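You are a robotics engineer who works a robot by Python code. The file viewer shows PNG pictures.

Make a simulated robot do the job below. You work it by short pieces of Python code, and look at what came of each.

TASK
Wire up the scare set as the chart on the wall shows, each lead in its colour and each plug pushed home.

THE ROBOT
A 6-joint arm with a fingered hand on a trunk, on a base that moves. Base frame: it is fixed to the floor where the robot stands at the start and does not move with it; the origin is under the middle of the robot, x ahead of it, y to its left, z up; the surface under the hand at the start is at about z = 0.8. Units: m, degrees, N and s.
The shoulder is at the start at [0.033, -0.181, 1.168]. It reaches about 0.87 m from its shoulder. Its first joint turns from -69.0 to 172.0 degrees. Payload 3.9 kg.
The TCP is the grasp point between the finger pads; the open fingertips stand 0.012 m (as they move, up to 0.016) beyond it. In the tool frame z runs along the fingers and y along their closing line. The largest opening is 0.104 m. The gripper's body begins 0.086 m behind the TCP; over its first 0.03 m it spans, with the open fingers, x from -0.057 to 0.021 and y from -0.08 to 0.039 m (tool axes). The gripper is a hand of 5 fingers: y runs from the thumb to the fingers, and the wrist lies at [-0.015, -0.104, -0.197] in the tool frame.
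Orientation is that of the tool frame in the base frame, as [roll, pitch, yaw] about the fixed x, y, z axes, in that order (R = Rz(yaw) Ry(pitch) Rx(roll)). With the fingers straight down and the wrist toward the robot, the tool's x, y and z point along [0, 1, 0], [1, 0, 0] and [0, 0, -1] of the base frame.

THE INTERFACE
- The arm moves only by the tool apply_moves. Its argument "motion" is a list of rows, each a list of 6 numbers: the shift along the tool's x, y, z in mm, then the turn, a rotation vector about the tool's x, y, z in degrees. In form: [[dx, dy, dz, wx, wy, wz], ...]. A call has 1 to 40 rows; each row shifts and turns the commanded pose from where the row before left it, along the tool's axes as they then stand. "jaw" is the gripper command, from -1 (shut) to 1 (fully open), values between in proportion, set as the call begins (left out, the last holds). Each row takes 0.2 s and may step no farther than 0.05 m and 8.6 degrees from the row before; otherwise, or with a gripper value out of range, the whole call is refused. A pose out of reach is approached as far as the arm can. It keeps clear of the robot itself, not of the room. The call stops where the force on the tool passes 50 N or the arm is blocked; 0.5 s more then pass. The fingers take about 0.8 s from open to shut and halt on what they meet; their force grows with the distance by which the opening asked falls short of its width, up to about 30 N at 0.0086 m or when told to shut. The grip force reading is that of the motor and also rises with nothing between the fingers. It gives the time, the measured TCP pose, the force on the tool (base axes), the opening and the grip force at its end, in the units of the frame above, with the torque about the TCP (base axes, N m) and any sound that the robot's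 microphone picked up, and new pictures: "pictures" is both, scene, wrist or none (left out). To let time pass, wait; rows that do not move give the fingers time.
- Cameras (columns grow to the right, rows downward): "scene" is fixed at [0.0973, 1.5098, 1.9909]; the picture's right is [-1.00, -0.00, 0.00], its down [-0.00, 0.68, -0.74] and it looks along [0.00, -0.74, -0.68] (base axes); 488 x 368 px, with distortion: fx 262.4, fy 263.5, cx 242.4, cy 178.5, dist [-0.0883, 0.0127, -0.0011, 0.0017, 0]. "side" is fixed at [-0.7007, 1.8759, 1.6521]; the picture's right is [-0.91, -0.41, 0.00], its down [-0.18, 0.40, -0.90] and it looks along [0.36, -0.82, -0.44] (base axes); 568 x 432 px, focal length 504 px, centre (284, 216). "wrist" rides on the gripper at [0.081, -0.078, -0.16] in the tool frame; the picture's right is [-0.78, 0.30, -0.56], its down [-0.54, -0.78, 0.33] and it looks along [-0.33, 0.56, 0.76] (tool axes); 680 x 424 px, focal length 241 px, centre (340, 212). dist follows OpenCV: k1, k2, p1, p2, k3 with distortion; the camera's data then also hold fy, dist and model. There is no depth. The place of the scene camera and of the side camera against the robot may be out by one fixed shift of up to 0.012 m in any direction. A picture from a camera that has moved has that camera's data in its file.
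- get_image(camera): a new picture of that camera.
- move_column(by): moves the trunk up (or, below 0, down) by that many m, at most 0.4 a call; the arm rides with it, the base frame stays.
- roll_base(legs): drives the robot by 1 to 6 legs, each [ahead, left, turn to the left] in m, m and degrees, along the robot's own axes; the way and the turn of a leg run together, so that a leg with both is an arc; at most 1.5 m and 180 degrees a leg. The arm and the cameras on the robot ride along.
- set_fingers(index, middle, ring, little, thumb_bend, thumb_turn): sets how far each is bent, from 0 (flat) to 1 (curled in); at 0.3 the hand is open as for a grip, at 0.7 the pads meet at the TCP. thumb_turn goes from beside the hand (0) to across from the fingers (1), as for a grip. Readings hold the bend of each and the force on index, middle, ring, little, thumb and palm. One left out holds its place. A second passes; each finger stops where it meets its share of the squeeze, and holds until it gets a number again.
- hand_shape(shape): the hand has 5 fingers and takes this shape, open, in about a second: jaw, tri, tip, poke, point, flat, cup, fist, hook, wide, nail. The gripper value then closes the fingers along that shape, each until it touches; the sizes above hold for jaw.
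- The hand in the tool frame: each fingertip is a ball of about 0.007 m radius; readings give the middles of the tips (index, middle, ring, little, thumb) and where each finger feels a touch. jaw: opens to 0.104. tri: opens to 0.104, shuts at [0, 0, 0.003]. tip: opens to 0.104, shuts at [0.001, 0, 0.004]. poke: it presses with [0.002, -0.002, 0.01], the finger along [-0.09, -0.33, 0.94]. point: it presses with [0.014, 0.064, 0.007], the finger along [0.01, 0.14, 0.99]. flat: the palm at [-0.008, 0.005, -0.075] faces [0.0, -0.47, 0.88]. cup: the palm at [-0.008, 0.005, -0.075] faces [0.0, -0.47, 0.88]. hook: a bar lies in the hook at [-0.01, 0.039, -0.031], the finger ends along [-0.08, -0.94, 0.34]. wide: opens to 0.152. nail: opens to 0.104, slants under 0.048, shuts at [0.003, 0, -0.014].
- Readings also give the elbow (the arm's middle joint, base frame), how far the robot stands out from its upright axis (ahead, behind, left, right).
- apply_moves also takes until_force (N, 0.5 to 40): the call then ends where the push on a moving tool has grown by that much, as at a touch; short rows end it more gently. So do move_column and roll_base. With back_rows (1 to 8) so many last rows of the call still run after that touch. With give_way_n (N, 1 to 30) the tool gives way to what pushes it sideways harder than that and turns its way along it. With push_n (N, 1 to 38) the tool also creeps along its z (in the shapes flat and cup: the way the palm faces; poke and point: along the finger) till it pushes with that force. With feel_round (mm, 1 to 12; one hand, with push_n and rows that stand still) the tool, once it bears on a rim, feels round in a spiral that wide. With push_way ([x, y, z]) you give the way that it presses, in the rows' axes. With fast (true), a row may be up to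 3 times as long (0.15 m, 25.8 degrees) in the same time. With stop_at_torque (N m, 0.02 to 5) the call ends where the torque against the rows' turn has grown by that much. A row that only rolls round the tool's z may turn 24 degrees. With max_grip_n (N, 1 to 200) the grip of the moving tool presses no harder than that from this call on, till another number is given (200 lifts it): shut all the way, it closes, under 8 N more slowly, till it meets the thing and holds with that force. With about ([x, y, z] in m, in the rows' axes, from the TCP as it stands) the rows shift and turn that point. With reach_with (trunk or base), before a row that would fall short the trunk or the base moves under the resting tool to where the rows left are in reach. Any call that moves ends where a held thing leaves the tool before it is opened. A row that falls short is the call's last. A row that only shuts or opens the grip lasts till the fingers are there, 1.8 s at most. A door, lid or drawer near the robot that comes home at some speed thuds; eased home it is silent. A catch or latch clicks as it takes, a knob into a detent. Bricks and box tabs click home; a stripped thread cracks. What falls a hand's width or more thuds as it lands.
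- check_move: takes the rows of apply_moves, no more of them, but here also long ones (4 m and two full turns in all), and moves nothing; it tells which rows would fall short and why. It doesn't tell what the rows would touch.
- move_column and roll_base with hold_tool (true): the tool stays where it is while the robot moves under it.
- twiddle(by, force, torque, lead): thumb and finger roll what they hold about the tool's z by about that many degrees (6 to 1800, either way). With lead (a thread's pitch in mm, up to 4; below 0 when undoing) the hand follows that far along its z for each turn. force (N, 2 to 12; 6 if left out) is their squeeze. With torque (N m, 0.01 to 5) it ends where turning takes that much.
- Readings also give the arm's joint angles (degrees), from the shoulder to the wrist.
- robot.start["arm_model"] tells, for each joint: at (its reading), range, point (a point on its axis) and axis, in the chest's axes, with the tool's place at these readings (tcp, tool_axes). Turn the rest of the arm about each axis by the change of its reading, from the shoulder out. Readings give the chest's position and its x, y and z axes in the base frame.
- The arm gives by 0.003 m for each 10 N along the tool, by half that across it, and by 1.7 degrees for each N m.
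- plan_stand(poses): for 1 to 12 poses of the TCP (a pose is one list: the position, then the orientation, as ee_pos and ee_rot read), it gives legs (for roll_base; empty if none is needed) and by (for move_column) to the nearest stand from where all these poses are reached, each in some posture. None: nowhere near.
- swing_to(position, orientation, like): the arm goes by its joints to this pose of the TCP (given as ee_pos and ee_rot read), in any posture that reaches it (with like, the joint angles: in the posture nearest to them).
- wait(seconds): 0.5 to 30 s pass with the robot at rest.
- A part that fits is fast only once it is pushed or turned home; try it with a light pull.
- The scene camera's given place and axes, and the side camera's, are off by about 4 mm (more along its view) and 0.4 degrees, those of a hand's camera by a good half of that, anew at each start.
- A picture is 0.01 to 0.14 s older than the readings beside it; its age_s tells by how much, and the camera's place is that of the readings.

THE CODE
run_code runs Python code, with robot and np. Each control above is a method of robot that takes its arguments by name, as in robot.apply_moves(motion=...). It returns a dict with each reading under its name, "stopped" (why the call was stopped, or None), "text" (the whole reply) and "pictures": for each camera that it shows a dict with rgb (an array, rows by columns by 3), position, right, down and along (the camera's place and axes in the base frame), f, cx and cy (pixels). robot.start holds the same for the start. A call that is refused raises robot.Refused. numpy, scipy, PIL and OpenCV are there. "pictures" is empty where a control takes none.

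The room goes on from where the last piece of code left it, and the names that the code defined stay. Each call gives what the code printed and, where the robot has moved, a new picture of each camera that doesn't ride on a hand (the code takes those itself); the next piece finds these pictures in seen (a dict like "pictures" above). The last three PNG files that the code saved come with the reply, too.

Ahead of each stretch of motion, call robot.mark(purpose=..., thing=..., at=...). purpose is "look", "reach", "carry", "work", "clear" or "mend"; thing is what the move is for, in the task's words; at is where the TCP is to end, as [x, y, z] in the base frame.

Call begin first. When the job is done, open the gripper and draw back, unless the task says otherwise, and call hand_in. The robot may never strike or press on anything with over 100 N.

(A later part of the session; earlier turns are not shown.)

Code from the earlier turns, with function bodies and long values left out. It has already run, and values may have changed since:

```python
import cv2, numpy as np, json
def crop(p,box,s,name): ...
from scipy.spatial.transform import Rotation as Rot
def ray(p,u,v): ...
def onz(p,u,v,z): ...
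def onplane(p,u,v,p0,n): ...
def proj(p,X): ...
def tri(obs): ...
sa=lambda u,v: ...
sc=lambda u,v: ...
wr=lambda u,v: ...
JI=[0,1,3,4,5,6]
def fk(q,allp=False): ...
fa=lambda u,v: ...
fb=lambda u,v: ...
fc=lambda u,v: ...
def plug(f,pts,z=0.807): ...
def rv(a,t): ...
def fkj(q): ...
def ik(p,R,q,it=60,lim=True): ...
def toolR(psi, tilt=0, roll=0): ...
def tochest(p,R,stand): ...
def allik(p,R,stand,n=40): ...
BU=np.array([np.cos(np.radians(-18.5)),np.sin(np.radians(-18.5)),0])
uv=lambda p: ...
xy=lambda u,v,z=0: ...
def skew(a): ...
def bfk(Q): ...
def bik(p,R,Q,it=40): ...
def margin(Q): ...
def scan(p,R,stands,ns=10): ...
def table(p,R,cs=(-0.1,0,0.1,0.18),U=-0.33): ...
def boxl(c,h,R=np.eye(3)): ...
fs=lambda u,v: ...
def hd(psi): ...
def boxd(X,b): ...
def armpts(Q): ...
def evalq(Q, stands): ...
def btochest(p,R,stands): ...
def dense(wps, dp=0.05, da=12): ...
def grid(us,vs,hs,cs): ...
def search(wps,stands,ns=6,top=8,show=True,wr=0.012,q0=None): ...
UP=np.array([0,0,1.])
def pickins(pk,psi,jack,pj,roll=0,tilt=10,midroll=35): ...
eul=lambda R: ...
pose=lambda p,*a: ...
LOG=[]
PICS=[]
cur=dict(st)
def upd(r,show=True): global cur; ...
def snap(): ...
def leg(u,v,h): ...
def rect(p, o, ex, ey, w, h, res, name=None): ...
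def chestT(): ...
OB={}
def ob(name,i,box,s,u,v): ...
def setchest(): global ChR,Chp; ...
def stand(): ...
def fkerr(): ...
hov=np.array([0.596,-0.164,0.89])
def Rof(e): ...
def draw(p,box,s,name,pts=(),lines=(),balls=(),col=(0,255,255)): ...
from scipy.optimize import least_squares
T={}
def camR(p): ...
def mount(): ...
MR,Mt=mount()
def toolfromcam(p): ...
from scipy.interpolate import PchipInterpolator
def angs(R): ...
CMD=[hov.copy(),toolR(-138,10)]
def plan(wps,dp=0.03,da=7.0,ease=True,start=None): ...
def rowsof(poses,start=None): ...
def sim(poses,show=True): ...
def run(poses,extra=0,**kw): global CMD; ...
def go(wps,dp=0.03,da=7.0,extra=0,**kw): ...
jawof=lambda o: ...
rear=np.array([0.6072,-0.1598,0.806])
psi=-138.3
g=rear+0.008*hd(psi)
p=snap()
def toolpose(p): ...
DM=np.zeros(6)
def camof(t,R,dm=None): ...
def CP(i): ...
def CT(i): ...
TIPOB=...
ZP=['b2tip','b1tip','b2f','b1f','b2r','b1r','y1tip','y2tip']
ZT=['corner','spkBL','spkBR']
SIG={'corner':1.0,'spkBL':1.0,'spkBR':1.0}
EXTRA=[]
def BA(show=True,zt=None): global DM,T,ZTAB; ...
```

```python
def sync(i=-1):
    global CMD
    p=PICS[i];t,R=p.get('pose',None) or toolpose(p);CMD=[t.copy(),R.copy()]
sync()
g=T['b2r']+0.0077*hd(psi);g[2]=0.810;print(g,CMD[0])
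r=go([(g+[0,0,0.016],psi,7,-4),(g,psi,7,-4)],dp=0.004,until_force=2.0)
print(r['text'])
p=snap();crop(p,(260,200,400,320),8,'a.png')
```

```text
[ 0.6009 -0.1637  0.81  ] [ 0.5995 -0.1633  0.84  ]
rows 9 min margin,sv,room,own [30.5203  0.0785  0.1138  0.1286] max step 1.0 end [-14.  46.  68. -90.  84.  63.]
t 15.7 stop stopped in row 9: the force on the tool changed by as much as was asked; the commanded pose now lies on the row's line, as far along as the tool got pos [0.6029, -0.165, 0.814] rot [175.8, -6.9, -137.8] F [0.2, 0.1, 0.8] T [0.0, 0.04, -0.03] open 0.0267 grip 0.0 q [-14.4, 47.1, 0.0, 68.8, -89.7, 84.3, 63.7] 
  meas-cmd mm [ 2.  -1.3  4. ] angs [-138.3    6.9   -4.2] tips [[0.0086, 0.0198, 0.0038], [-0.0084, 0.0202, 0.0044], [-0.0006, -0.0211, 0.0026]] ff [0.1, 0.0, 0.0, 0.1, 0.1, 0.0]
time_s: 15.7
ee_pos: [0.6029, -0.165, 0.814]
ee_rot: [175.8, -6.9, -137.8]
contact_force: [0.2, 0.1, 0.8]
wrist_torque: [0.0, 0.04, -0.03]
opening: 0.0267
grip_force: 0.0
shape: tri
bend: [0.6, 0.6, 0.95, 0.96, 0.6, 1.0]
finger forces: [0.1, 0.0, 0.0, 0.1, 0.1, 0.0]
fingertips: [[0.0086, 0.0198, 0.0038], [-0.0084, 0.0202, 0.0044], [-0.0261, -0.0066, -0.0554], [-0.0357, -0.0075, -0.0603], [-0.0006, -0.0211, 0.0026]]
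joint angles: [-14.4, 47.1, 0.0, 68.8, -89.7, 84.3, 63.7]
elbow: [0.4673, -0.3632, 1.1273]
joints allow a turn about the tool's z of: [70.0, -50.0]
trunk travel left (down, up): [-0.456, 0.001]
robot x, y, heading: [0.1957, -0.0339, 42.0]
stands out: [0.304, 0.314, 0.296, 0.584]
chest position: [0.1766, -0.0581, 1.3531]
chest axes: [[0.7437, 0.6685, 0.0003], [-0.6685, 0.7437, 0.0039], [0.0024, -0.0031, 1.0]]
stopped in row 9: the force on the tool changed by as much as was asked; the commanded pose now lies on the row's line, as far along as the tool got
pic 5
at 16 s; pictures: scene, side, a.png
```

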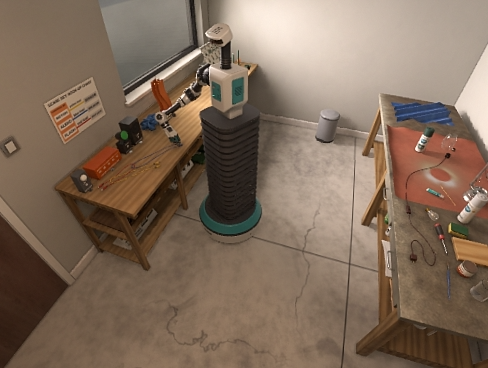

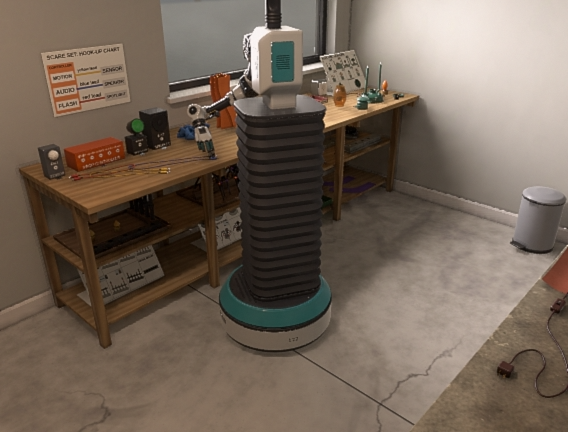

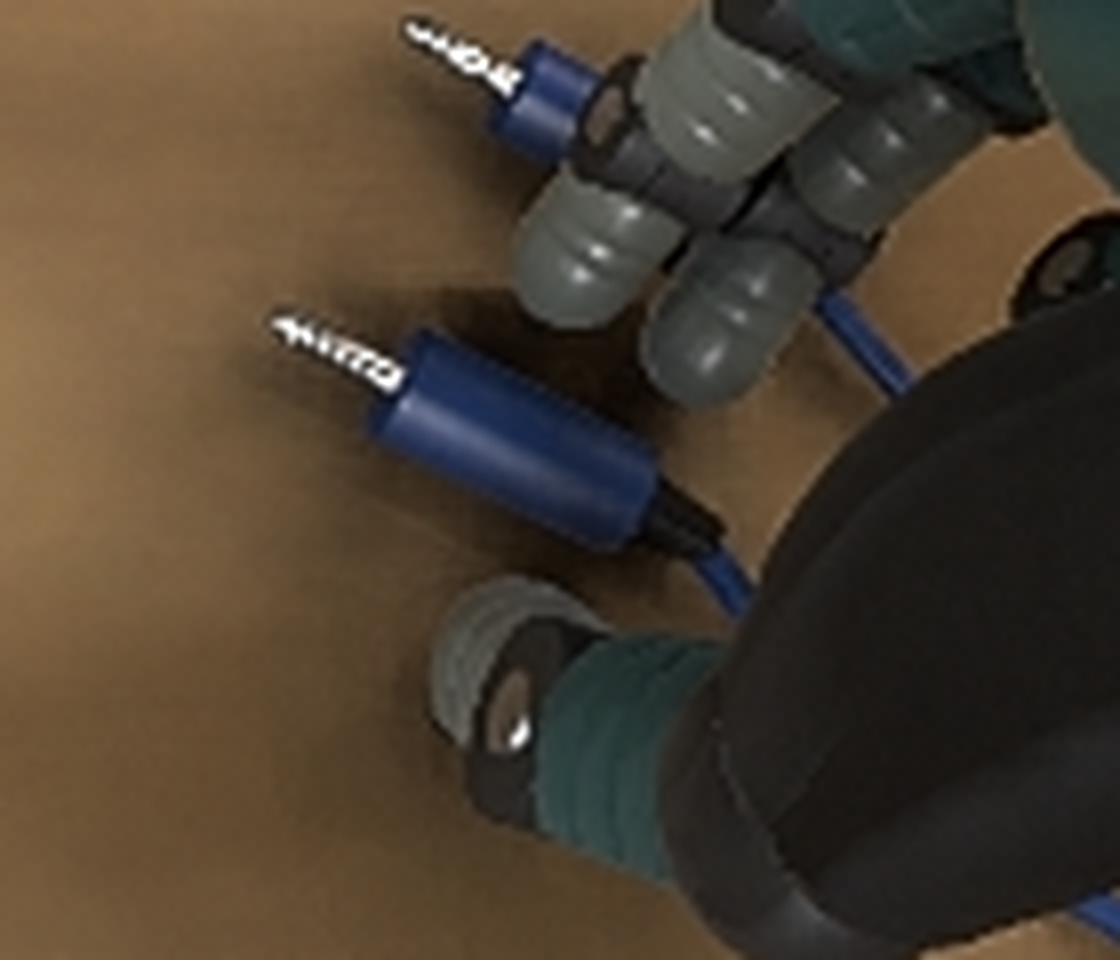

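```python
ob('b2tip',5,(260,200),8,272,319);ob('b2f',5,(260,200),8,398,380);ob('b2r',5,(260,200),8,636,507);ob('b1tip',5,(260,200),8,402,23);ob('b1f',5,(260,200),8,514,82)
BA(show=['b2tip','b2f','b2r'])
sync();t,R=CMD
print('plug in tool',R.T@(T['b2r']-t),R.T@(T['b2tip']-t),t)
g=T['b2r']+0.0077*hd(psi);g[2]=0.8127
g=g*0.6+0.4*np.r_[t[:2],g[2]]
robot.mark(purpose='reach',thing='blue lead, inner plug',at=g.tolist())
r=go([(g,psi,7,-1.5)],extra=3,jaw=-1,max_grip_n=20)
print(r['text'])
p=snap();crop(p,(260,200,400,320),8,'a.png')
```

```text
cost 8.1 n 52 mount mm [ 0.8 -1.9  1.3] deg [-0.12  0.06 -0.09] sd [0.6 0.7 1. ] table 0.8007 1.0
b2tip [ 0.5754 -0.1866  0.8065] [0.4 0.4 1.1] [(3, 0.2, 0.2), (0, 0.2, -0.0), (4, -0.1, 0.1), (5, -0.0, -0.3)]
b2f [ 0.5858 -0.177   0.8067] [0.4 0.4 1.1] [(3, 0.0, 0.0), (0, 0.1, 0.3), (4, 0.1, 0.0), (5, -0.0, -0.0)]
b2r [ 0.607  -0.1584  0.8066] [0.4 0.5 1.1] [(3, 0.1, 0.1), (0, -0.0, -0.4), (5, -0.2, -0.1)]
plug in tool [-0.0085  0.0008  0.0069] [0.0335 0.0008 0.0121] [ 0.6022 -0.1645  0.8144]
rows 1 min margin,sv,room,own [32.1774  0.0838  0.12    0.1304] max step 2.0 end [-15.  47.  71. -92.  83.  66.]
t 17.0 stop None pos [0.6024, -0.1641, 0.8123] rot [178.6, -6.6, -138.1] F [0.4, 0.7, 1.9] T [0.03, 0.02, -0.03] open 0.0058 grip 18.5 q [-15.4, 47.5, 0.0, 71.5, -91.6, 82.2, 66.0] 
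  meas-cmd mm [ 0.8 -0.2 -0.4] angs [-138.3    6.6   -1.4] tips [[0.009, 0.0107, 0.0038], [-0.0087, 0.0109, 0.0041], [0.0002, -0.0132, 0.0026]] ff [2.2, 1.2, 0.1, 0.0, 2.6, 0.0]
time_s: 17.0
ee_pos: [0.6024, -0.1641, 0.8123]
ee_rot: [178.6, -6.6, -138.1]
contact_force: [0.4, 0.7, 1.9]
mean force: [-0.54, 0.53, 2.48]
wrist_torque: [0.03, 0.02, -0.03]
opening: 0.0058
grip_force: 18.5
shape: tri
bend: [0.67, 0.67, 0.95, 0.96, 0.68, 1.0]
finger forces: [2.2, 1.2, 0.1, 0.0, 2.6, 0.0]
fingertips: [[0.009, 0.0107, 0.0038], [-0.0087, 0.0109, 0.0041], [-0.0261, -0.0066, -0.0554], [-0.0357, -0.0075, -0.0603], [0.0002, -0.0132, 0.0026]]
touch: [[0.0083, 0.0036, 0.0063], [-0.0083, 0.0056, 0.0072], -, -, [-0.0002, -0.0073, 0.0055]]
joint angles: [-15.4, 47.5, 0.0, 71.5, -91.6, 82.2, 66.0]
elbow: [0.4642, -0.3655, 1.13]
joints allow a turn about the tool's z of: [70.0, -50.0]
trunk travel left (down, up): [-0.456, 0.001]
robot x, y, heading: [0.1956, -0.0339, 42.0]
stands out: [0.302, 0.314, 0.296, 0.576]
chest position: [0.1753, -0.058, 1.3518]
chest axes: [[0.7437, 0.6685, 0.0007], [-0.6685, 0.7437, 0.0032], [0.0017, -0.0028, 1.0]]
pic 6
at 17 s; pictures: scene, side, a.png
```

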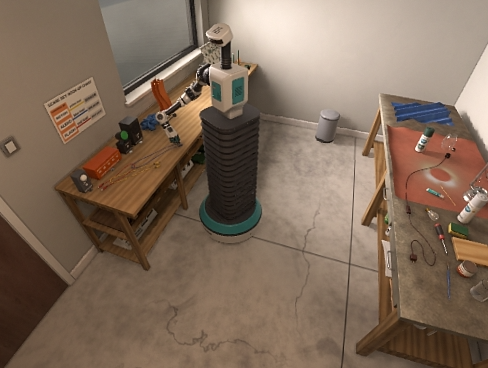

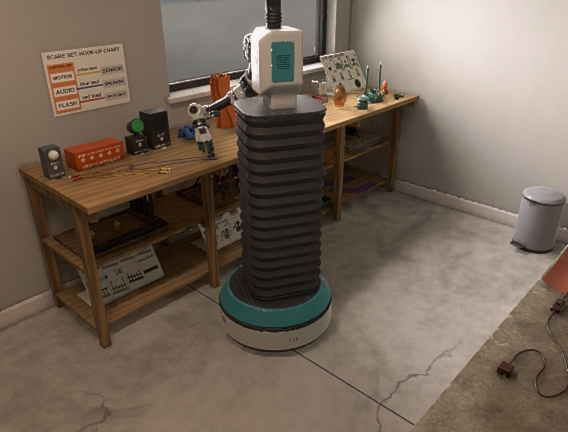

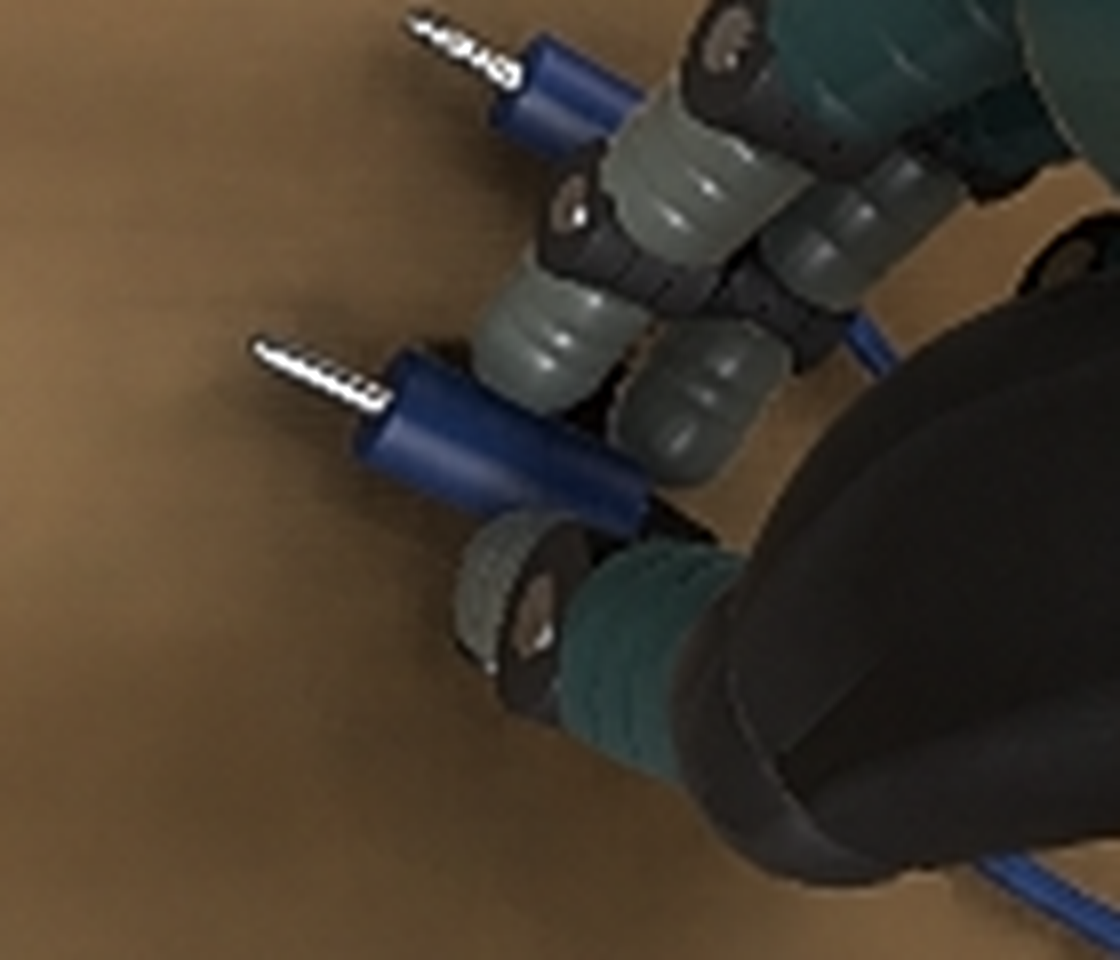

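```python
r=upd(robot.apply_moves(motion=[[0]*6]*2,jaw=-1,max_grip_n=200));print(r['text'])
p=snap();crop(p,(260,200,400,320),8,'a.png')
```

```text
t 17.9 stop None pos [0.6022, -0.1637, 0.8136] rot [178.6, -6.8, -138.3] F [-1.3, 0.6, 7.2] T [0.02, -0.02, -0.06] open 0.0023 grip 22.2 q [-15.3, 47.6, 0.0, 71.6, -91.5, 82.4, 66.2] 
time_s: 17.9
ee_pos: [0.6022, -0.1637, 0.8136]
ee_rot: [178.6, -6.8, -138.3]
contact_force: [-1.3, 0.6, 7.2]
mean force: [-0.56, 0.19, 4.13]
wrist_torque: [0.02, -0.02, -0.06]
opening: 0.0023
grip_force: 22.2
shape: tri
bend: [0.7, 0.69, 1.0, 1.0, 0.69, 1.0]
finger forces: [13.1, 15.0, 0.0, 0.0, 23.1, 0.0]
fingertips: [[0.0115, 0.0054, 0.0043], [-0.0096, 0.0102, 0.0034], [-0.0242, -0.0087, -0.0624], [-0.0369, -0.0079, -0.0686], [-0.0003, -0.0075, 0.0018]]
touch: [[0.0102, 0.0036, 0.0065], [-0.0079, 0.0057, 0.0074], -, -, [-0.0005, -0.0038, 0.0054]]
joint angles: [-15.3, 47.6, 0.0, 71.6, -91.5, 82.4, 66.2]
elbow: [0.468, -0.365, 1.1296]
joints allow a turn about the tool's z of: [70.0, -50.0]
trunk travel left (down, up): [-0.456, 0.001]
robot x, y, heading: [0.1956, -0.0339, 41.9]
stands out: [0.303, 0.314, 0.296, 0.576]
chest position: [0.175, -0.0583, 1.3518]
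chest axes: [[0.7438, 0.6684, 0.001], [-0.6684, 0.7438, 0.0032], [0.0014, -0.003, 1.0]]
pic 7
at 18 s; pictures: scene, side, a.png
```

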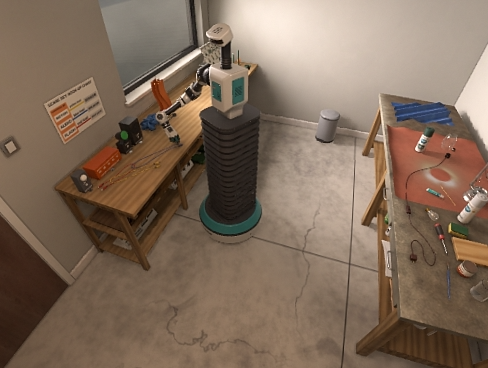

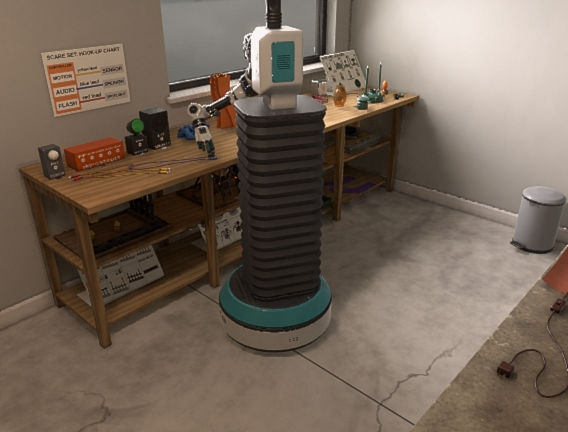

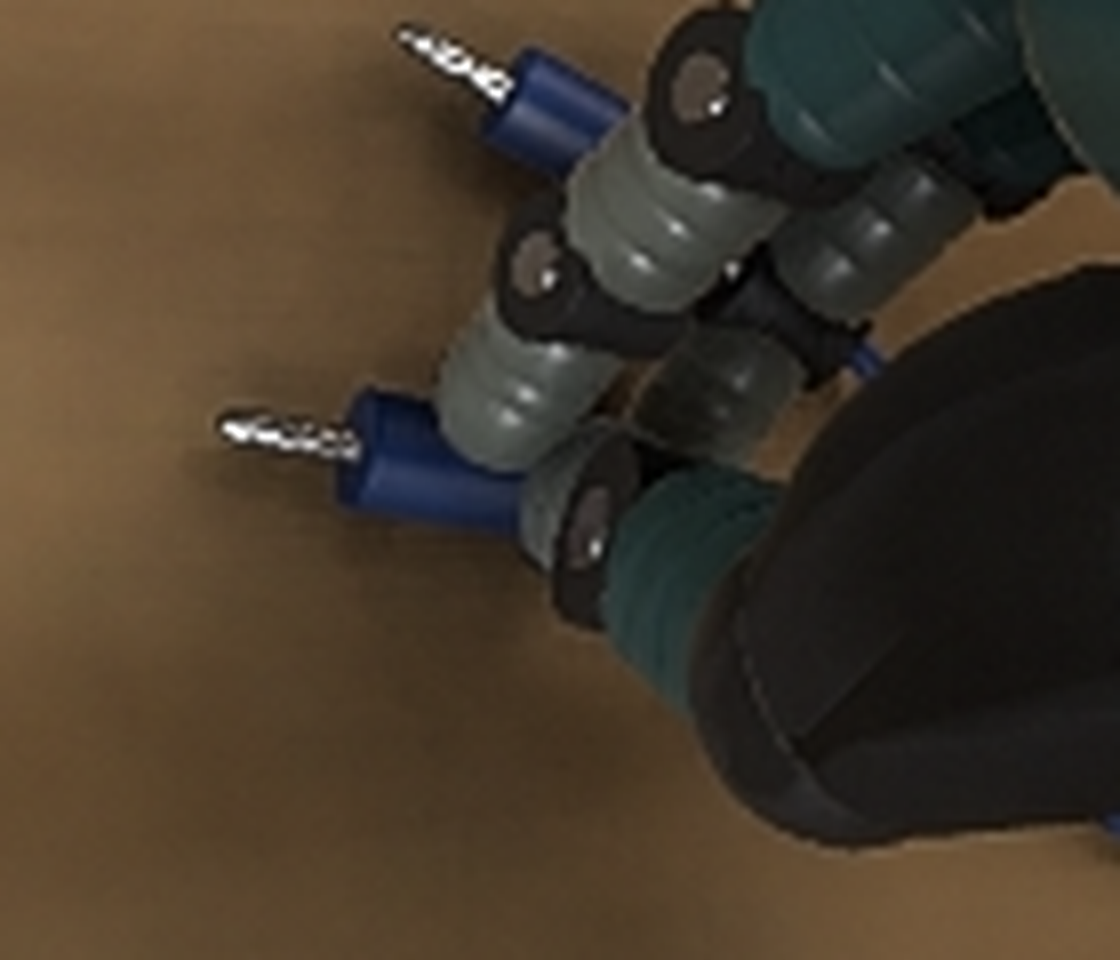

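```python
p=snap();print(np.abs(p['rgb'].astype(int)-PICS[7]['rgb']).mean())
crop(p,(260,200,400,320),8,'a.png')
for i,pts in [(6,[(252,345),(383,410)]),(7,[(220,427),(355,452)])]:
    c=CP(i);t,R=toolpose(PICS[i]);X=[onz(c,260+u/8,200+v/8,0.8066) for u,v in pts];d=X[0]-X[1]
    print(i,t,X,np.degrees(np.arctan2(d[1],d[0])),np.linalg.norm(d),[R.T@(x-t) for x in X])
```

```text
pic 8
1.73213905845357
6 [ 0.6015 -0.1639  0.8129] [array([ 0.5774, -0.1901,  0.8066]), array([ 0.5878, -0.1803,  0.8066])] -136.9214670892743 0.014341876147747946 [array([ 0.0345, -0.0036,  0.0103]), array([ 0.0203, -0.0033,  0.0086])]
7 [ 0.6018 -0.1639  0.8167] [array([ 0.5832, -0.1946,  0.8066]), array([ 0.5904, -0.1829,  0.8066])] -121.42251330043437 0.01367994769300055 [array([ 0.0329, -0.0109,  0.0139]), array([ 0.0199, -0.0069,  0.0124])]
at 18 s; pictures: a.png
```

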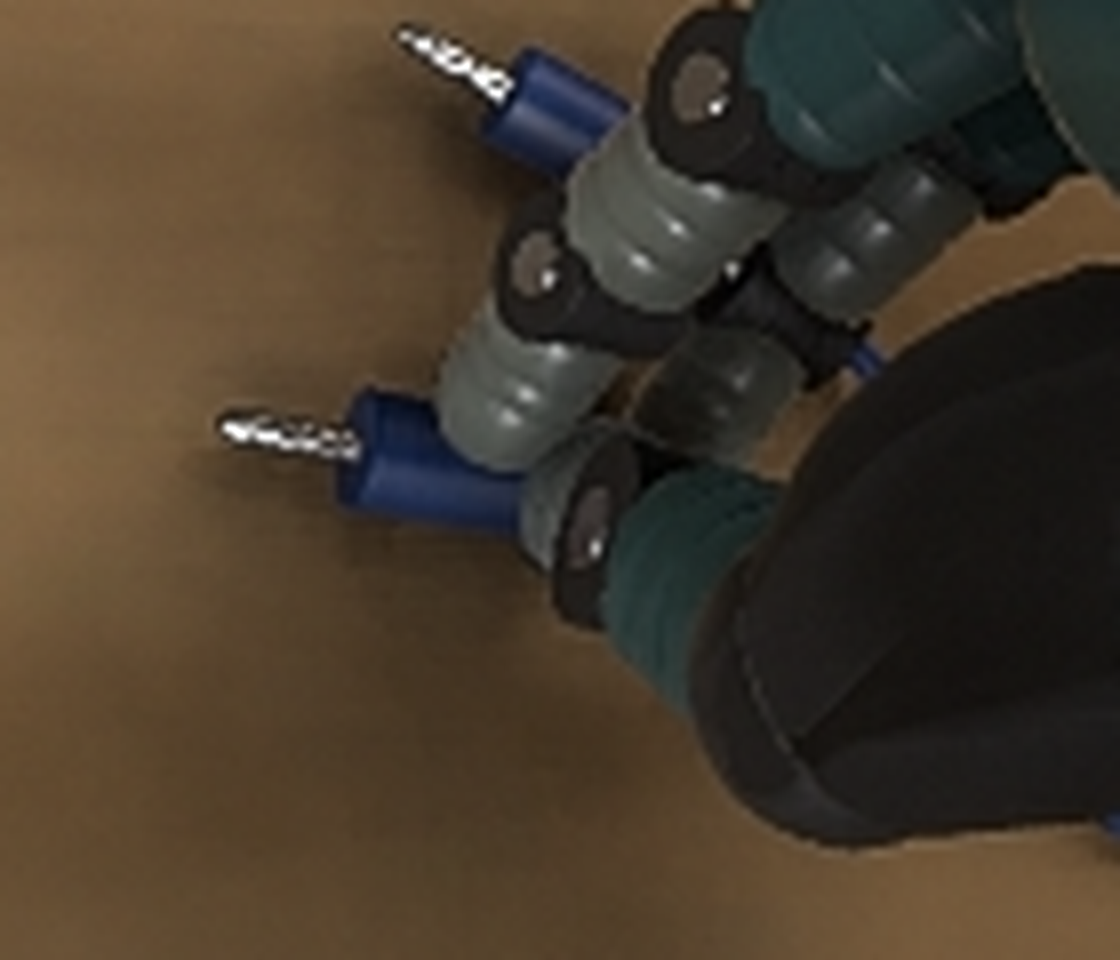

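```python
PICS[6]['tips']=np.array(LOG[-2]['fingertips']);draw(CT(6),(300,220,370,300),10,'b.png',balls=[(t,0.007) for t in PICS[6]['tips']])
robot.mark(purpose='mend',thing='blue lead, inner plug',at=[0.603,-0.163,0.822])
r=go([(CMD[0]+[0.001,0.001,0.009],-130,3,0)],extra=1,jaw=jawof(0.026))
p=snap();crop(p,(260,200,400,320),8,'a.png')
```

```text
rows 2 min margin,sv,room,own [31.6602  0.0838  0.1267  0.1317] max step 3.2 end [-16.  49.  75. -93.  83.  60.]
t 19.3 stop None pos [0.6041, -0.1642, 0.821] rot [-179.5, -3.2, -129.9] F [-0.1, 0.0, 0.5] T [-0.01, 0.0, -0.04] open 0.0271 grip 0.0 q [-16.3, 49.0, 0.0, 75.7, -93.7, 83.0, 61.4] 
  meas-cmd mm [ 1.5 -1.3 -0.7] angs [-129.9    3.2    0.5] tips [[0.0083, 0.0198, 0.0036], [-0.0095, 0.0201, 0.0046], [0.0003, -0.0216, 0.0034]] ff [0.1, 0.0, 0.0, 0.1, 0.1, 0.0]
pic 9
at 19 s; pictures: scene, side, b.png, a.png
```

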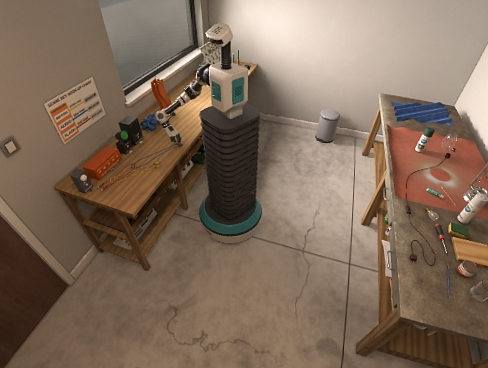

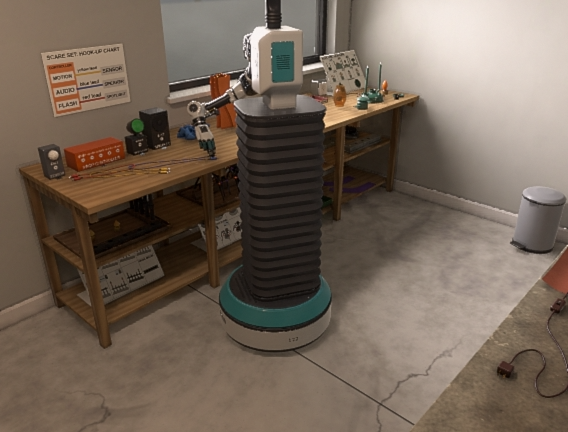

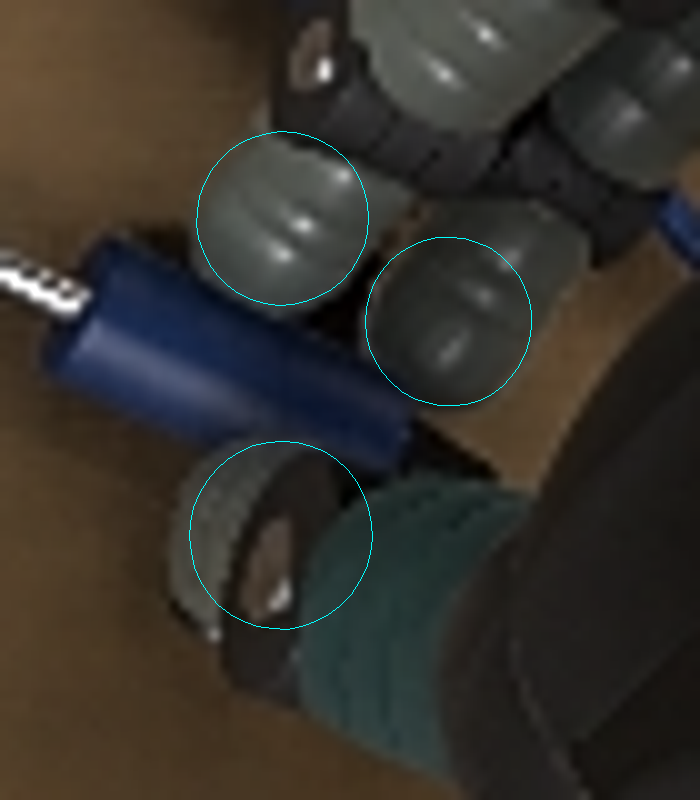

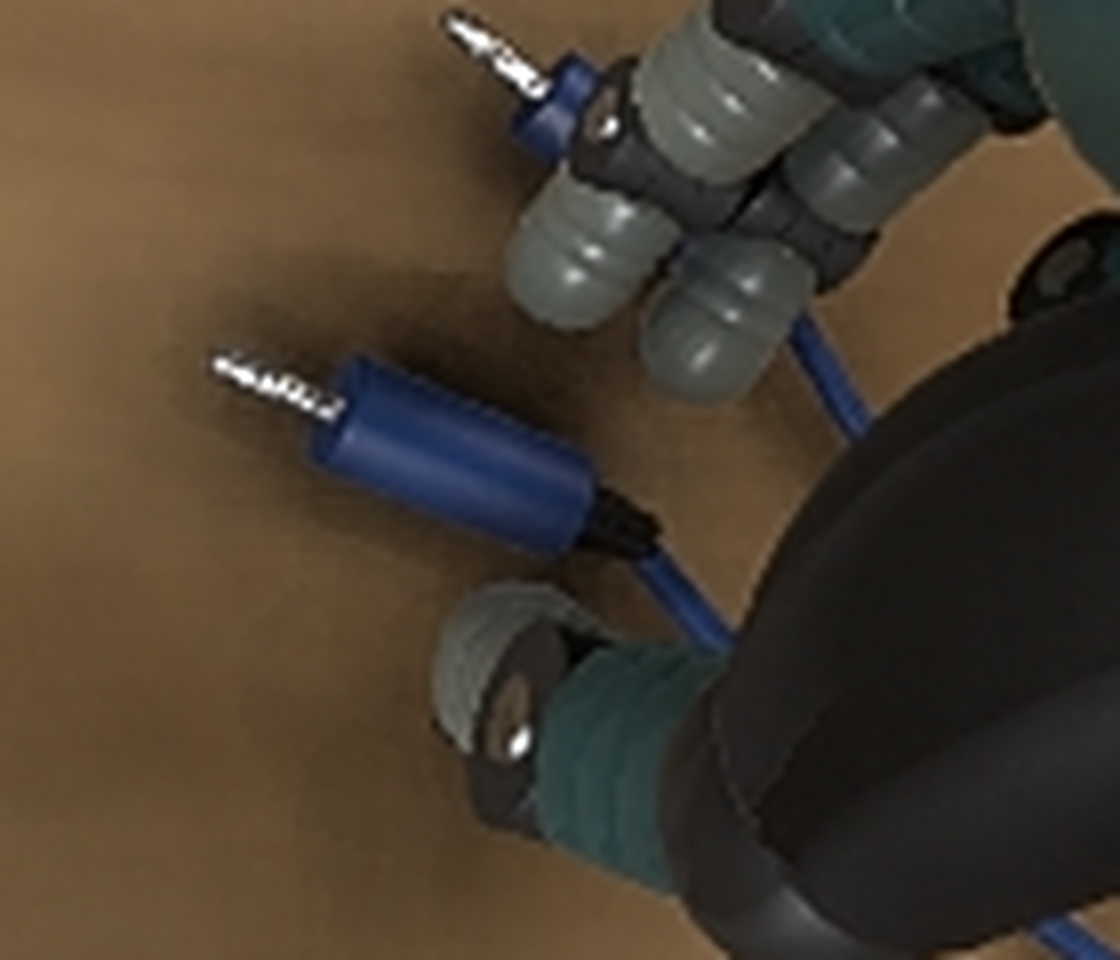

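```python
def lying(i,box,s,tip,front,rear,z=0.8066):
    c=CP(i);X=[onz(c,box[0]+u/s,box[1]+v/s,z) for u,v in(tip,front,rear)];d=X[0]-X[2];h=np.degrees(np.arctan2(d[1],d[0]))
    rr=(X[0]-0.042*hd(h)+X[1]-0.028*hd(h)+X[2])/3
    print('rear',rr,'heading',h.round(1),'pin,body',np.linalg.norm(X[0]-X[1]).round(4),np.linalg.norm(X[1]-X[2]).round(4));return rr,h
rear,psi=lying(9,(260,200),8,(211,357),(338,410),(570,508))
t,R=toolpose(PICS[9]);off=t-CMD[0];print('offset',off)
g=rear+0.009*hd(psi)+0.0007*hd(psi-90);g[2]=0.8105
gc=g-np.r_[off[:2]*0.6,0]
r=go([(gc+[0,0,0.006],psi,4,0.5),(gc,psi,4,0.5)],dp=0.003,extra=2)
print(r['text'])
p=snap();crop(p,(260,200,400,320),8,'a.png')
```

```text
rear [ 0.6061 -0.16    0.8066] heading -123.7 pin,body 0.014 0.0276
offset [ 0.0007 -0.0011 -0.0002]
rows 6 min margin,sv,room,own [27.0135  0.0842  0.1221  0.1286] max step 2.3 end [-13.  46.  72. -99.  88.  56.]
t 21.0 stop None pos [0.5999, -0.1666, 0.8123] rot [-179.8, -4.1, -123.6] F [0.6, -0.6, 3.7] T [0.11, 0.06, -0.01] open 0.0272 grip 0.1 q [-13.2, 46.6, 0.0, 73.0, -99.1, 88.2, 56.4] 
  meas-cmd mm [-0.2 -0.1  1.8] angs [-123.6    4.1    0.2] tips [[0.0083, 0.0198, 0.0036], [-0.0094, 0.0203, 0.0027], [0.0003, -0.0216, 0.0034]] ff [0.1, 3.5, 0.0, 0.0, 0.0, 0.1]
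time_s: 21.0
ee_pos: [0.5999, -0.1666, 0.8123]
ee_rot: [-179.8, -4.1, -123.6]
contact_force: [0.6, -0.6, 3.7]
mean force: [0.56, -0.44, 3.22]
wrist_torque: [0.11, 0.06, -0.01]
opening: 0.0272
grip_force: 0.1
shape: tri
bend: [0.6, 0.61, 0.95, 0.96, 0.59, 1.0]
finger forces: [0.1, 3.5, 0.0, 0.0, 0.0, 0.1]
fingertips: [[0.0083, 0.0198, 0.0036], [-0.0094, 0.0203, 0.0027], [-0.0251, -0.0066, -0.0547], [-0.035, -0.0072, -0.0627], [0.0003, -0.0216, 0.0034]]
touch: [-, [-0.0102, 0.0382, -0.0005], -, -, -]
joint angles: [-13.2, 46.6, 0.0, 73.0, -99.1, 88.2, 56.4]
elbow: [0.4678, -0.3574, 1.1249]
joints allow a turn about the tool's z of: [80.0, -50.0]
trunk travel left (down, up): [-0.456, 0.001]
robot x, y, heading: [0.1957, -0.0339, 41.9]
stands out: [0.318, 0.314, 0.296, 0.565]
chest position: [0.1759, -0.0583, 1.3525]
chest axes: [[0.7437, 0.6685, 0.0006], [-0.6685, 0.7437, 0.0035], [0.0019, -0.003, 1.0]]
pic 10
at 21 s; pictures: scene, side, a.png
```

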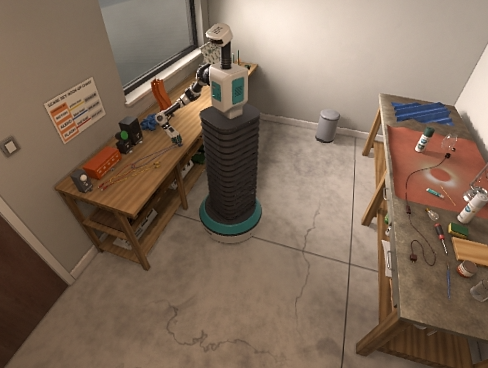

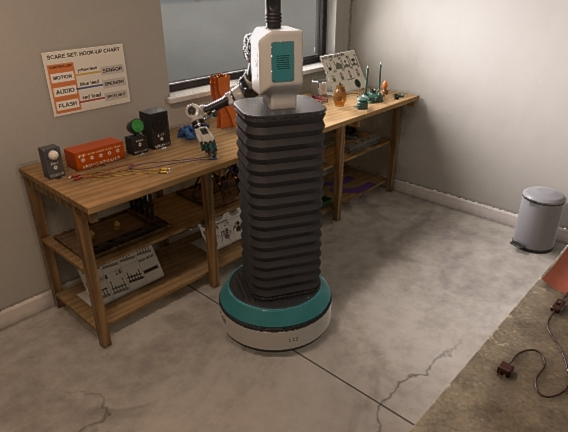

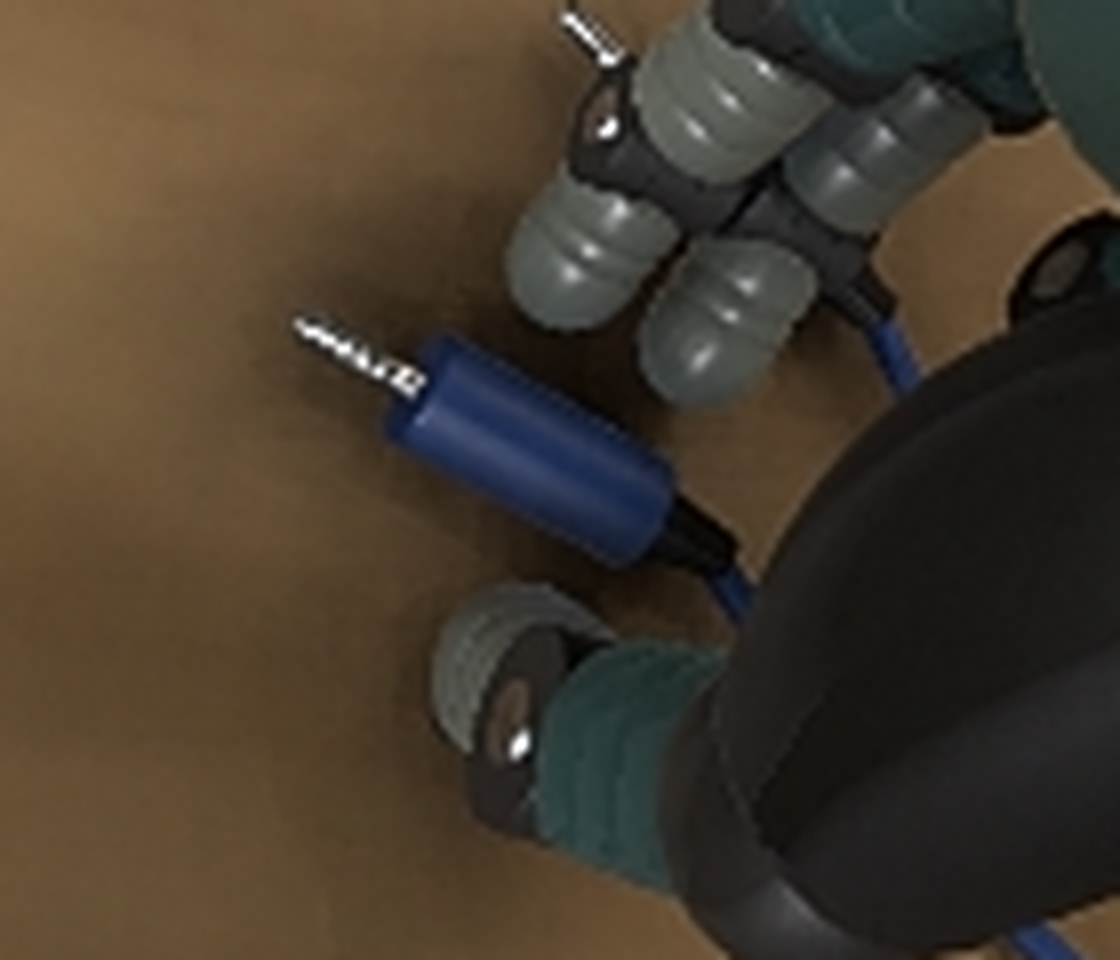

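```python
robot.mark(purpose='reach',thing='blue lead, inner plug',at=g.tolist())
r=go([(CMD[0]+[0,0,-0.0007],psi,4,0)],extra=5,jaw=-1,max_grip_n=7)
print(r['text'])
p=snap();crop(p,(260,200,400,320),8,'a.png');print(toolfromcam(p)[0])
```

```text
rows 1 min margin,sv,room,own [26.4969  0.087   0.1207  0.128 ] max step 1.3 end [-13.  46.  72. -99.  89.  55.]
t 22.8 stop None pos [0.6006, -0.1667, 0.8131] rot [-179.8, -4.1, -123.7] F [-0.3, 1.5, 7.1] T [0.02, 0.01, -0.08] open 0.0055 grip 7.1 q [-13.0, 46.5, 0.0, 72.9, -99.1, 88.2, 56.4] 
  meas-cmd mm [ 0.5 -0.2  3.3] angs [-123.7    4.1    0.2] tips [[0.0086, 0.0076, 0.0058], [-0.0094, 0.01, 0.0035], [0.0004, -0.0132, 0.003]] ff [7.5, 2.7, 0.1, 0.0, 7.3, 0.1]
time_s: 22.8
ee_pos: [0.6006, -0.1667, 0.8131]
ee_rot: [-179.8, -4.1, -123.7]
contact_force: [-0.3, 1.5, 7.1]
mean force: [-1.37, 0.81, 5.89]
wrist_torque: [0.02, 0.01, -0.08]
opening: 0.0055
grip_force: 7.1
shape: tri
bend: [0.68, 0.69, 0.98, 0.98, 0.66, 1.0]
finger forces: [7.5, 2.7, 0.1, 0.0, 7.3, 0.1]
fingertips: [[0.0086, 0.0076, 0.0058], [-0.0094, 0.01, 0.0035], [-0.0252, -0.0063, -0.0587], [-0.0362, -0.0076, -0.0641], [0.0004, -0.0132, 0.003]]
touch: [[0.0084, 0.0048, 0.0085], [-0.0095, 0.0049, 0.0066], -, -, [-0.0001, -0.0082, 0.0058]]
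joint angles: [-13.0, 46.5, 0.0, 72.9, -99.1, 88.2, 56.4]
elbow: [0.4705, -0.3589, 1.1248]
joints allow a turn about the tool's z of: [80.0, -50.0]
trunk travel left (down, up): [-0.456, 0.001]
robot x, y, heading: [0.1957, -0.0339, 41.9]
stands out: [0.319, 0.314, 0.296, 0.565]
chest position: [0.1767, -0.0584, 1.3523]
chest axes: [[0.7437, 0.6685, 0.0006], [-0.6685, 0.7437, 0.0031], [0.0017, -0.0027, 1.0]]
pic 11
[ 0.6    -0.165   0.8137]
at 23 s; pictures: scene, side, a.png
```

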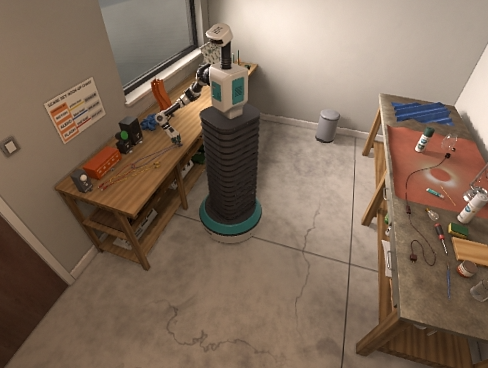

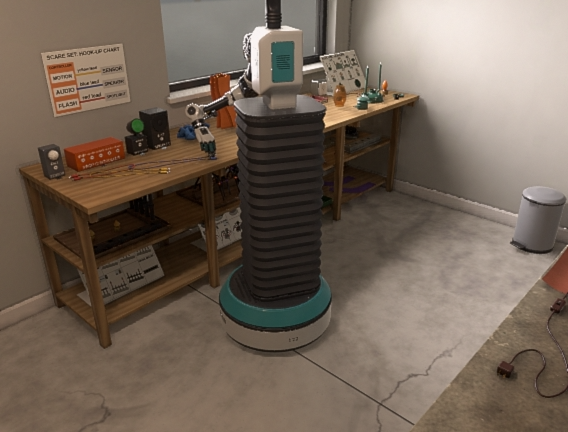

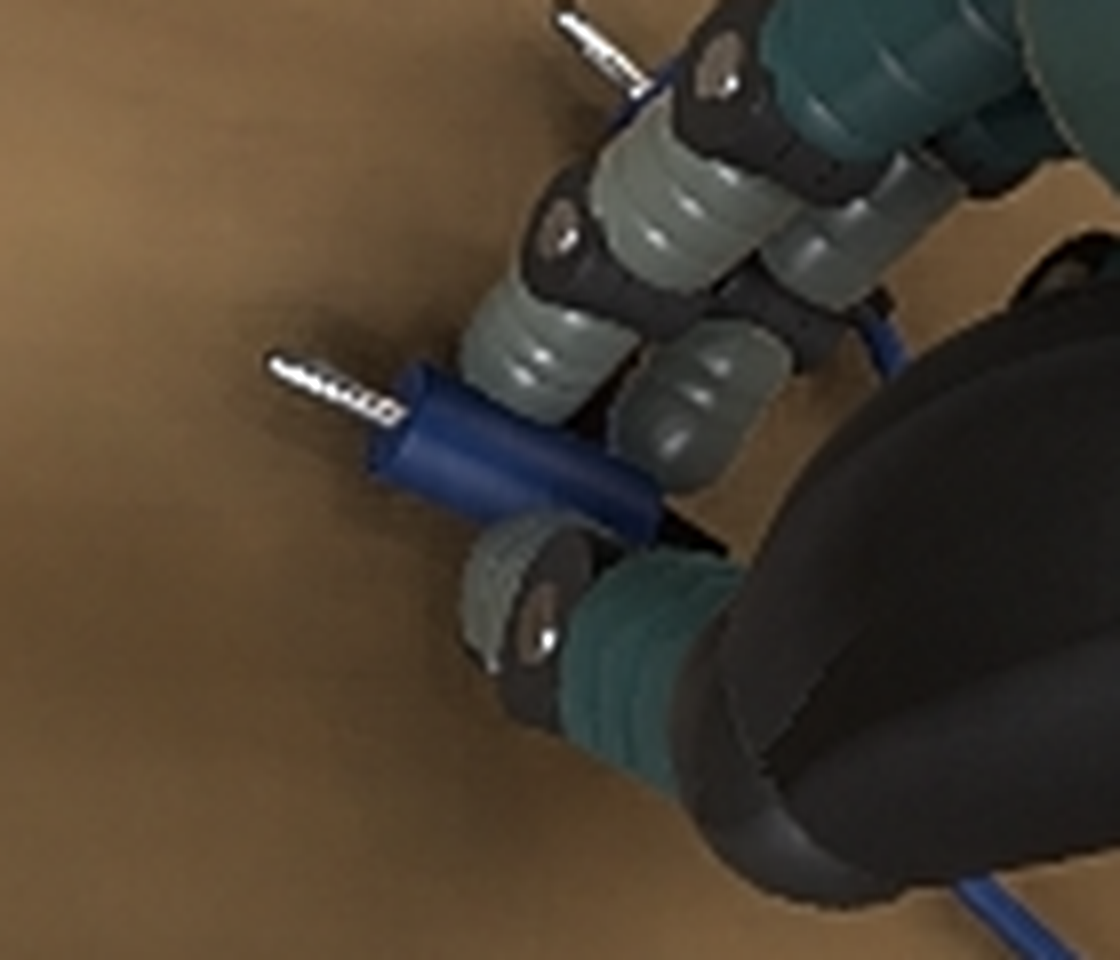

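```python
CJ=[onplane(CP(1),u/2,v/2,xy(0.418,0),BU) for u,v in[(690,311),(696,347),(712,463)]];print(CJ,[uv(x) for x in CJ])
SPK=T['spk'].copy();pj=-18.3
p0=CMD[0].copy()
pre=SPK-0.17*hd(pj)+0.035*UP
wp=[(p0+0.012*UP,psi,4,0),(p0+0.035*UP,psi,4,2),(0.7*p0+0.3*pre+0.055*UP,-90,4,28),(pre,pj,4,32),(SPK-0.06*hd(pj),pj,4,32),(SPK-0.02*hd(pj),pj,4,32)]
P=plan(wp,dp=0.025,da=7);Q=sim(P)
for k,(p_,R_) in enumerate(P):
    c=camof(p_,R_);a=c['position']-SPK
    print(k,uv(p_).round(3),p_[2].round(3),angs(R_).round(),proj(c,SPK).round(),'graze',np.degrees(np.arcsin(-a@hd(pj)/np.linalg.norm(a))).round(),proj(c,CJ[0]).round(),proj(c,CJ[2]).round())
```

```text
[array([1.0611, 0.2285, 0.8405]), array([1.0458, 0.1827, 0.8416]), array([1.0024, 0.0528, 0.8393])] [array([0.418 , 0.5866]), array([0.418 , 0.5384]), array([0.418 , 0.4014])]
rows 26 min margin,sv,room,own [20.9296  0.0608  0.0141  0.1303] max step 9.2 end [  24.   47.   40. -143.   78.  -61.]
0 [0.106 0.066] 0.822 [-124.    4.    0.] [ 550. 1450.] graze 49.0 [756. 652.] [717. 772.]
1 [0.106 0.066] 0.847 [-124.    4.    2.] [ 435. 1095.] graze 48.0 [705. 623.] [647. 713.]
2 [0.11  0.068] 0.862 [-120.    4.    8.] [333. 898.] graze 47.0 [660. 633.] [579. 693.]
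3 [0.116 0.071] 0.871 [-115.    4.   13.] [267. 794.] graze 47.0 [620. 653.] [524. 688.]
4 [0.122 0.075] 0.877 [-110.    4.   18.] [219. 714.] graze 47.0 [575. 669.] [471. 679.]
5 [0.129 0.079] 0.882 [-104.    4.   22.] [181. 646.] graze 47.0 [527. 678.] [421. 666.]
6 [0.136 0.083] 0.885 [-99.   4.  25.] [151. 590.] graze 46.0 [477. 683.] [374. 651.]
7 [0.143 0.087] 0.887 [-92.   4.  28.] [122. 545.] graze 45.0 [428. 691.] [329. 641.]
8 [0.151 0.092] 0.887 [-85.   4.  29.] [ 90. 512.] graze 44.0 [379. 715.] [284. 646.]
9 [0.157 0.096] 0.887 [-78.   4.  29.] [ 60. 479.] graze 43.0 [325. 739.] [237. 650.]
10 [0.163 0.1  ] 0.887 [-72.   4.  30.] [ 35. 442.] graze 42.0 [267. 762.] [188. 651.]
11 [0.169 0.104] 0.887 [-65.   4.  30.] [ 15. 402.] graze 40.0 [203. 780.] [137. 646.]
12 [0.174 0.108] 0.887 [-58.   4.  30.] [  3. 359.] graze 39.0 [133. 794.] [ 86. 635.]
13 [0.18  0.112] 0.887 [-51.   4.  31.] [ -1. 313.] graze 38.0 [ 59. 802.] [ 36. 618.]
14 [0.186 0.116] 0.886 [-44.   4.  31.] [  3. 268.] graze 36.0 [-20. 802.] [-11. 593.]
15 [0.193 0.12 ] 0.886 [-37.   4.  31.] [ 17. 224.] graze 35.0 [-101.  793.] [-54. 561.]
16 [0.202 0.125] 0.886 [-30.   4.  32.] [ 41. 184.] graze 33.0 [-182.  773.] [-88. 522.]
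17 [0.214 0.132] 0.885 [-23.   4.  32.] [ 77. 150.] graze 30.0 [-254.  740.] [-109.  477.]
18 [0.235 0.14 ] 0.884 [-18.   4.  32.] [127. 137.] graze 26.0 [-272.  705.] [-91. 443.]
19 [0.259 0.144] 0.879 [-18.   4.  32.] [160. 149.] graze 21.0 [-233.  714.] [-56. 453.]
20 [0.281 0.145] 0.869 [-18.   4.  32.] [186. 166.] graze 16.0 [-211.  742.] [-32. 476.]
21 [0.304 0.144] 0.86 [-18.   4.  32.] [213. 184.] graze 10.0 [-188.  773.] [ -8. 500.]
22 [0.327 0.142] 0.852 [-18.   4.  32.] [241. 203.] graze 4.0 [-158.  798.] [ 20. 522.]
23 [0.352 0.142] 0.849 [-18.   4.  32.] [271. 222.] graze -4.0 [-114.  803.] [ 58. 533.]
24 [0.376 0.142] 0.849 [-18.   4.  32.] [300. 238.] graze -12.0 [-64. 797.] [ 97. 538.]
25 [0.389 0.142] 0.849 [-18.   4.  32.] [314. 246.] graze -15.0 [-41. 794.] [115. 540.]
at 23 s; pictures: none, as the robot has not moved
```

```python
robot.mark(purpose='carry',thing='blue lead plug to the speaker jack',at=(SPK-0.02*hd(pj)).tolist())
P=[(p0+0.006*UP,toolR(psi,4,0)),(p0+0.014*UP,toolR(psi,4,0)),(p0+0.026*UP,toolR(psi,4,0))]+P[1:18]
sim(P);r=run(P)
print(r['touch'] if 'touch' in r else None)
p=snap();p['tips']=np.array(r['fingertips']);crop(p,(0,0,680,424),2,'a.png');crop(p,(270,210,380,300),10,'b.png')
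```

```text
rows 20 min margin,sv,room,own [25.5864  0.0691  0.1267  0.1296] max step 9.1 end [ -11.   58.   94. -128.   85.  -18.]
t 24.1 stop stopped in row 5: the held thing left the tool; the commanded pose is now the measured one pos [0.6011, -0.1662, 0.8357] rot [-179.5, -4.0, -123.7] F [-0.6, 0.9, -0.1] T [0.01, 0.01, 0.0] open 0.0002 grip 4.1 q [-15.3, 50.1, 0.0, 77.5, -95.5, 87.7, 59.6] 
  meas-cmd mm [-122.1  -27.9  -49.7] angs [-123.7    4.     0.5] tips [[0.008, 0.0042, 0.0043], [-0.0092, 0.0047, 0.0039], [-0.0002, -0.0073, 0.0029]] ff [0.0, 0.0, 0.1, 0.0, 0.1, 0.0]
None
pic 12
at 24 s; pictures: scene, side, a.png, b.png
```

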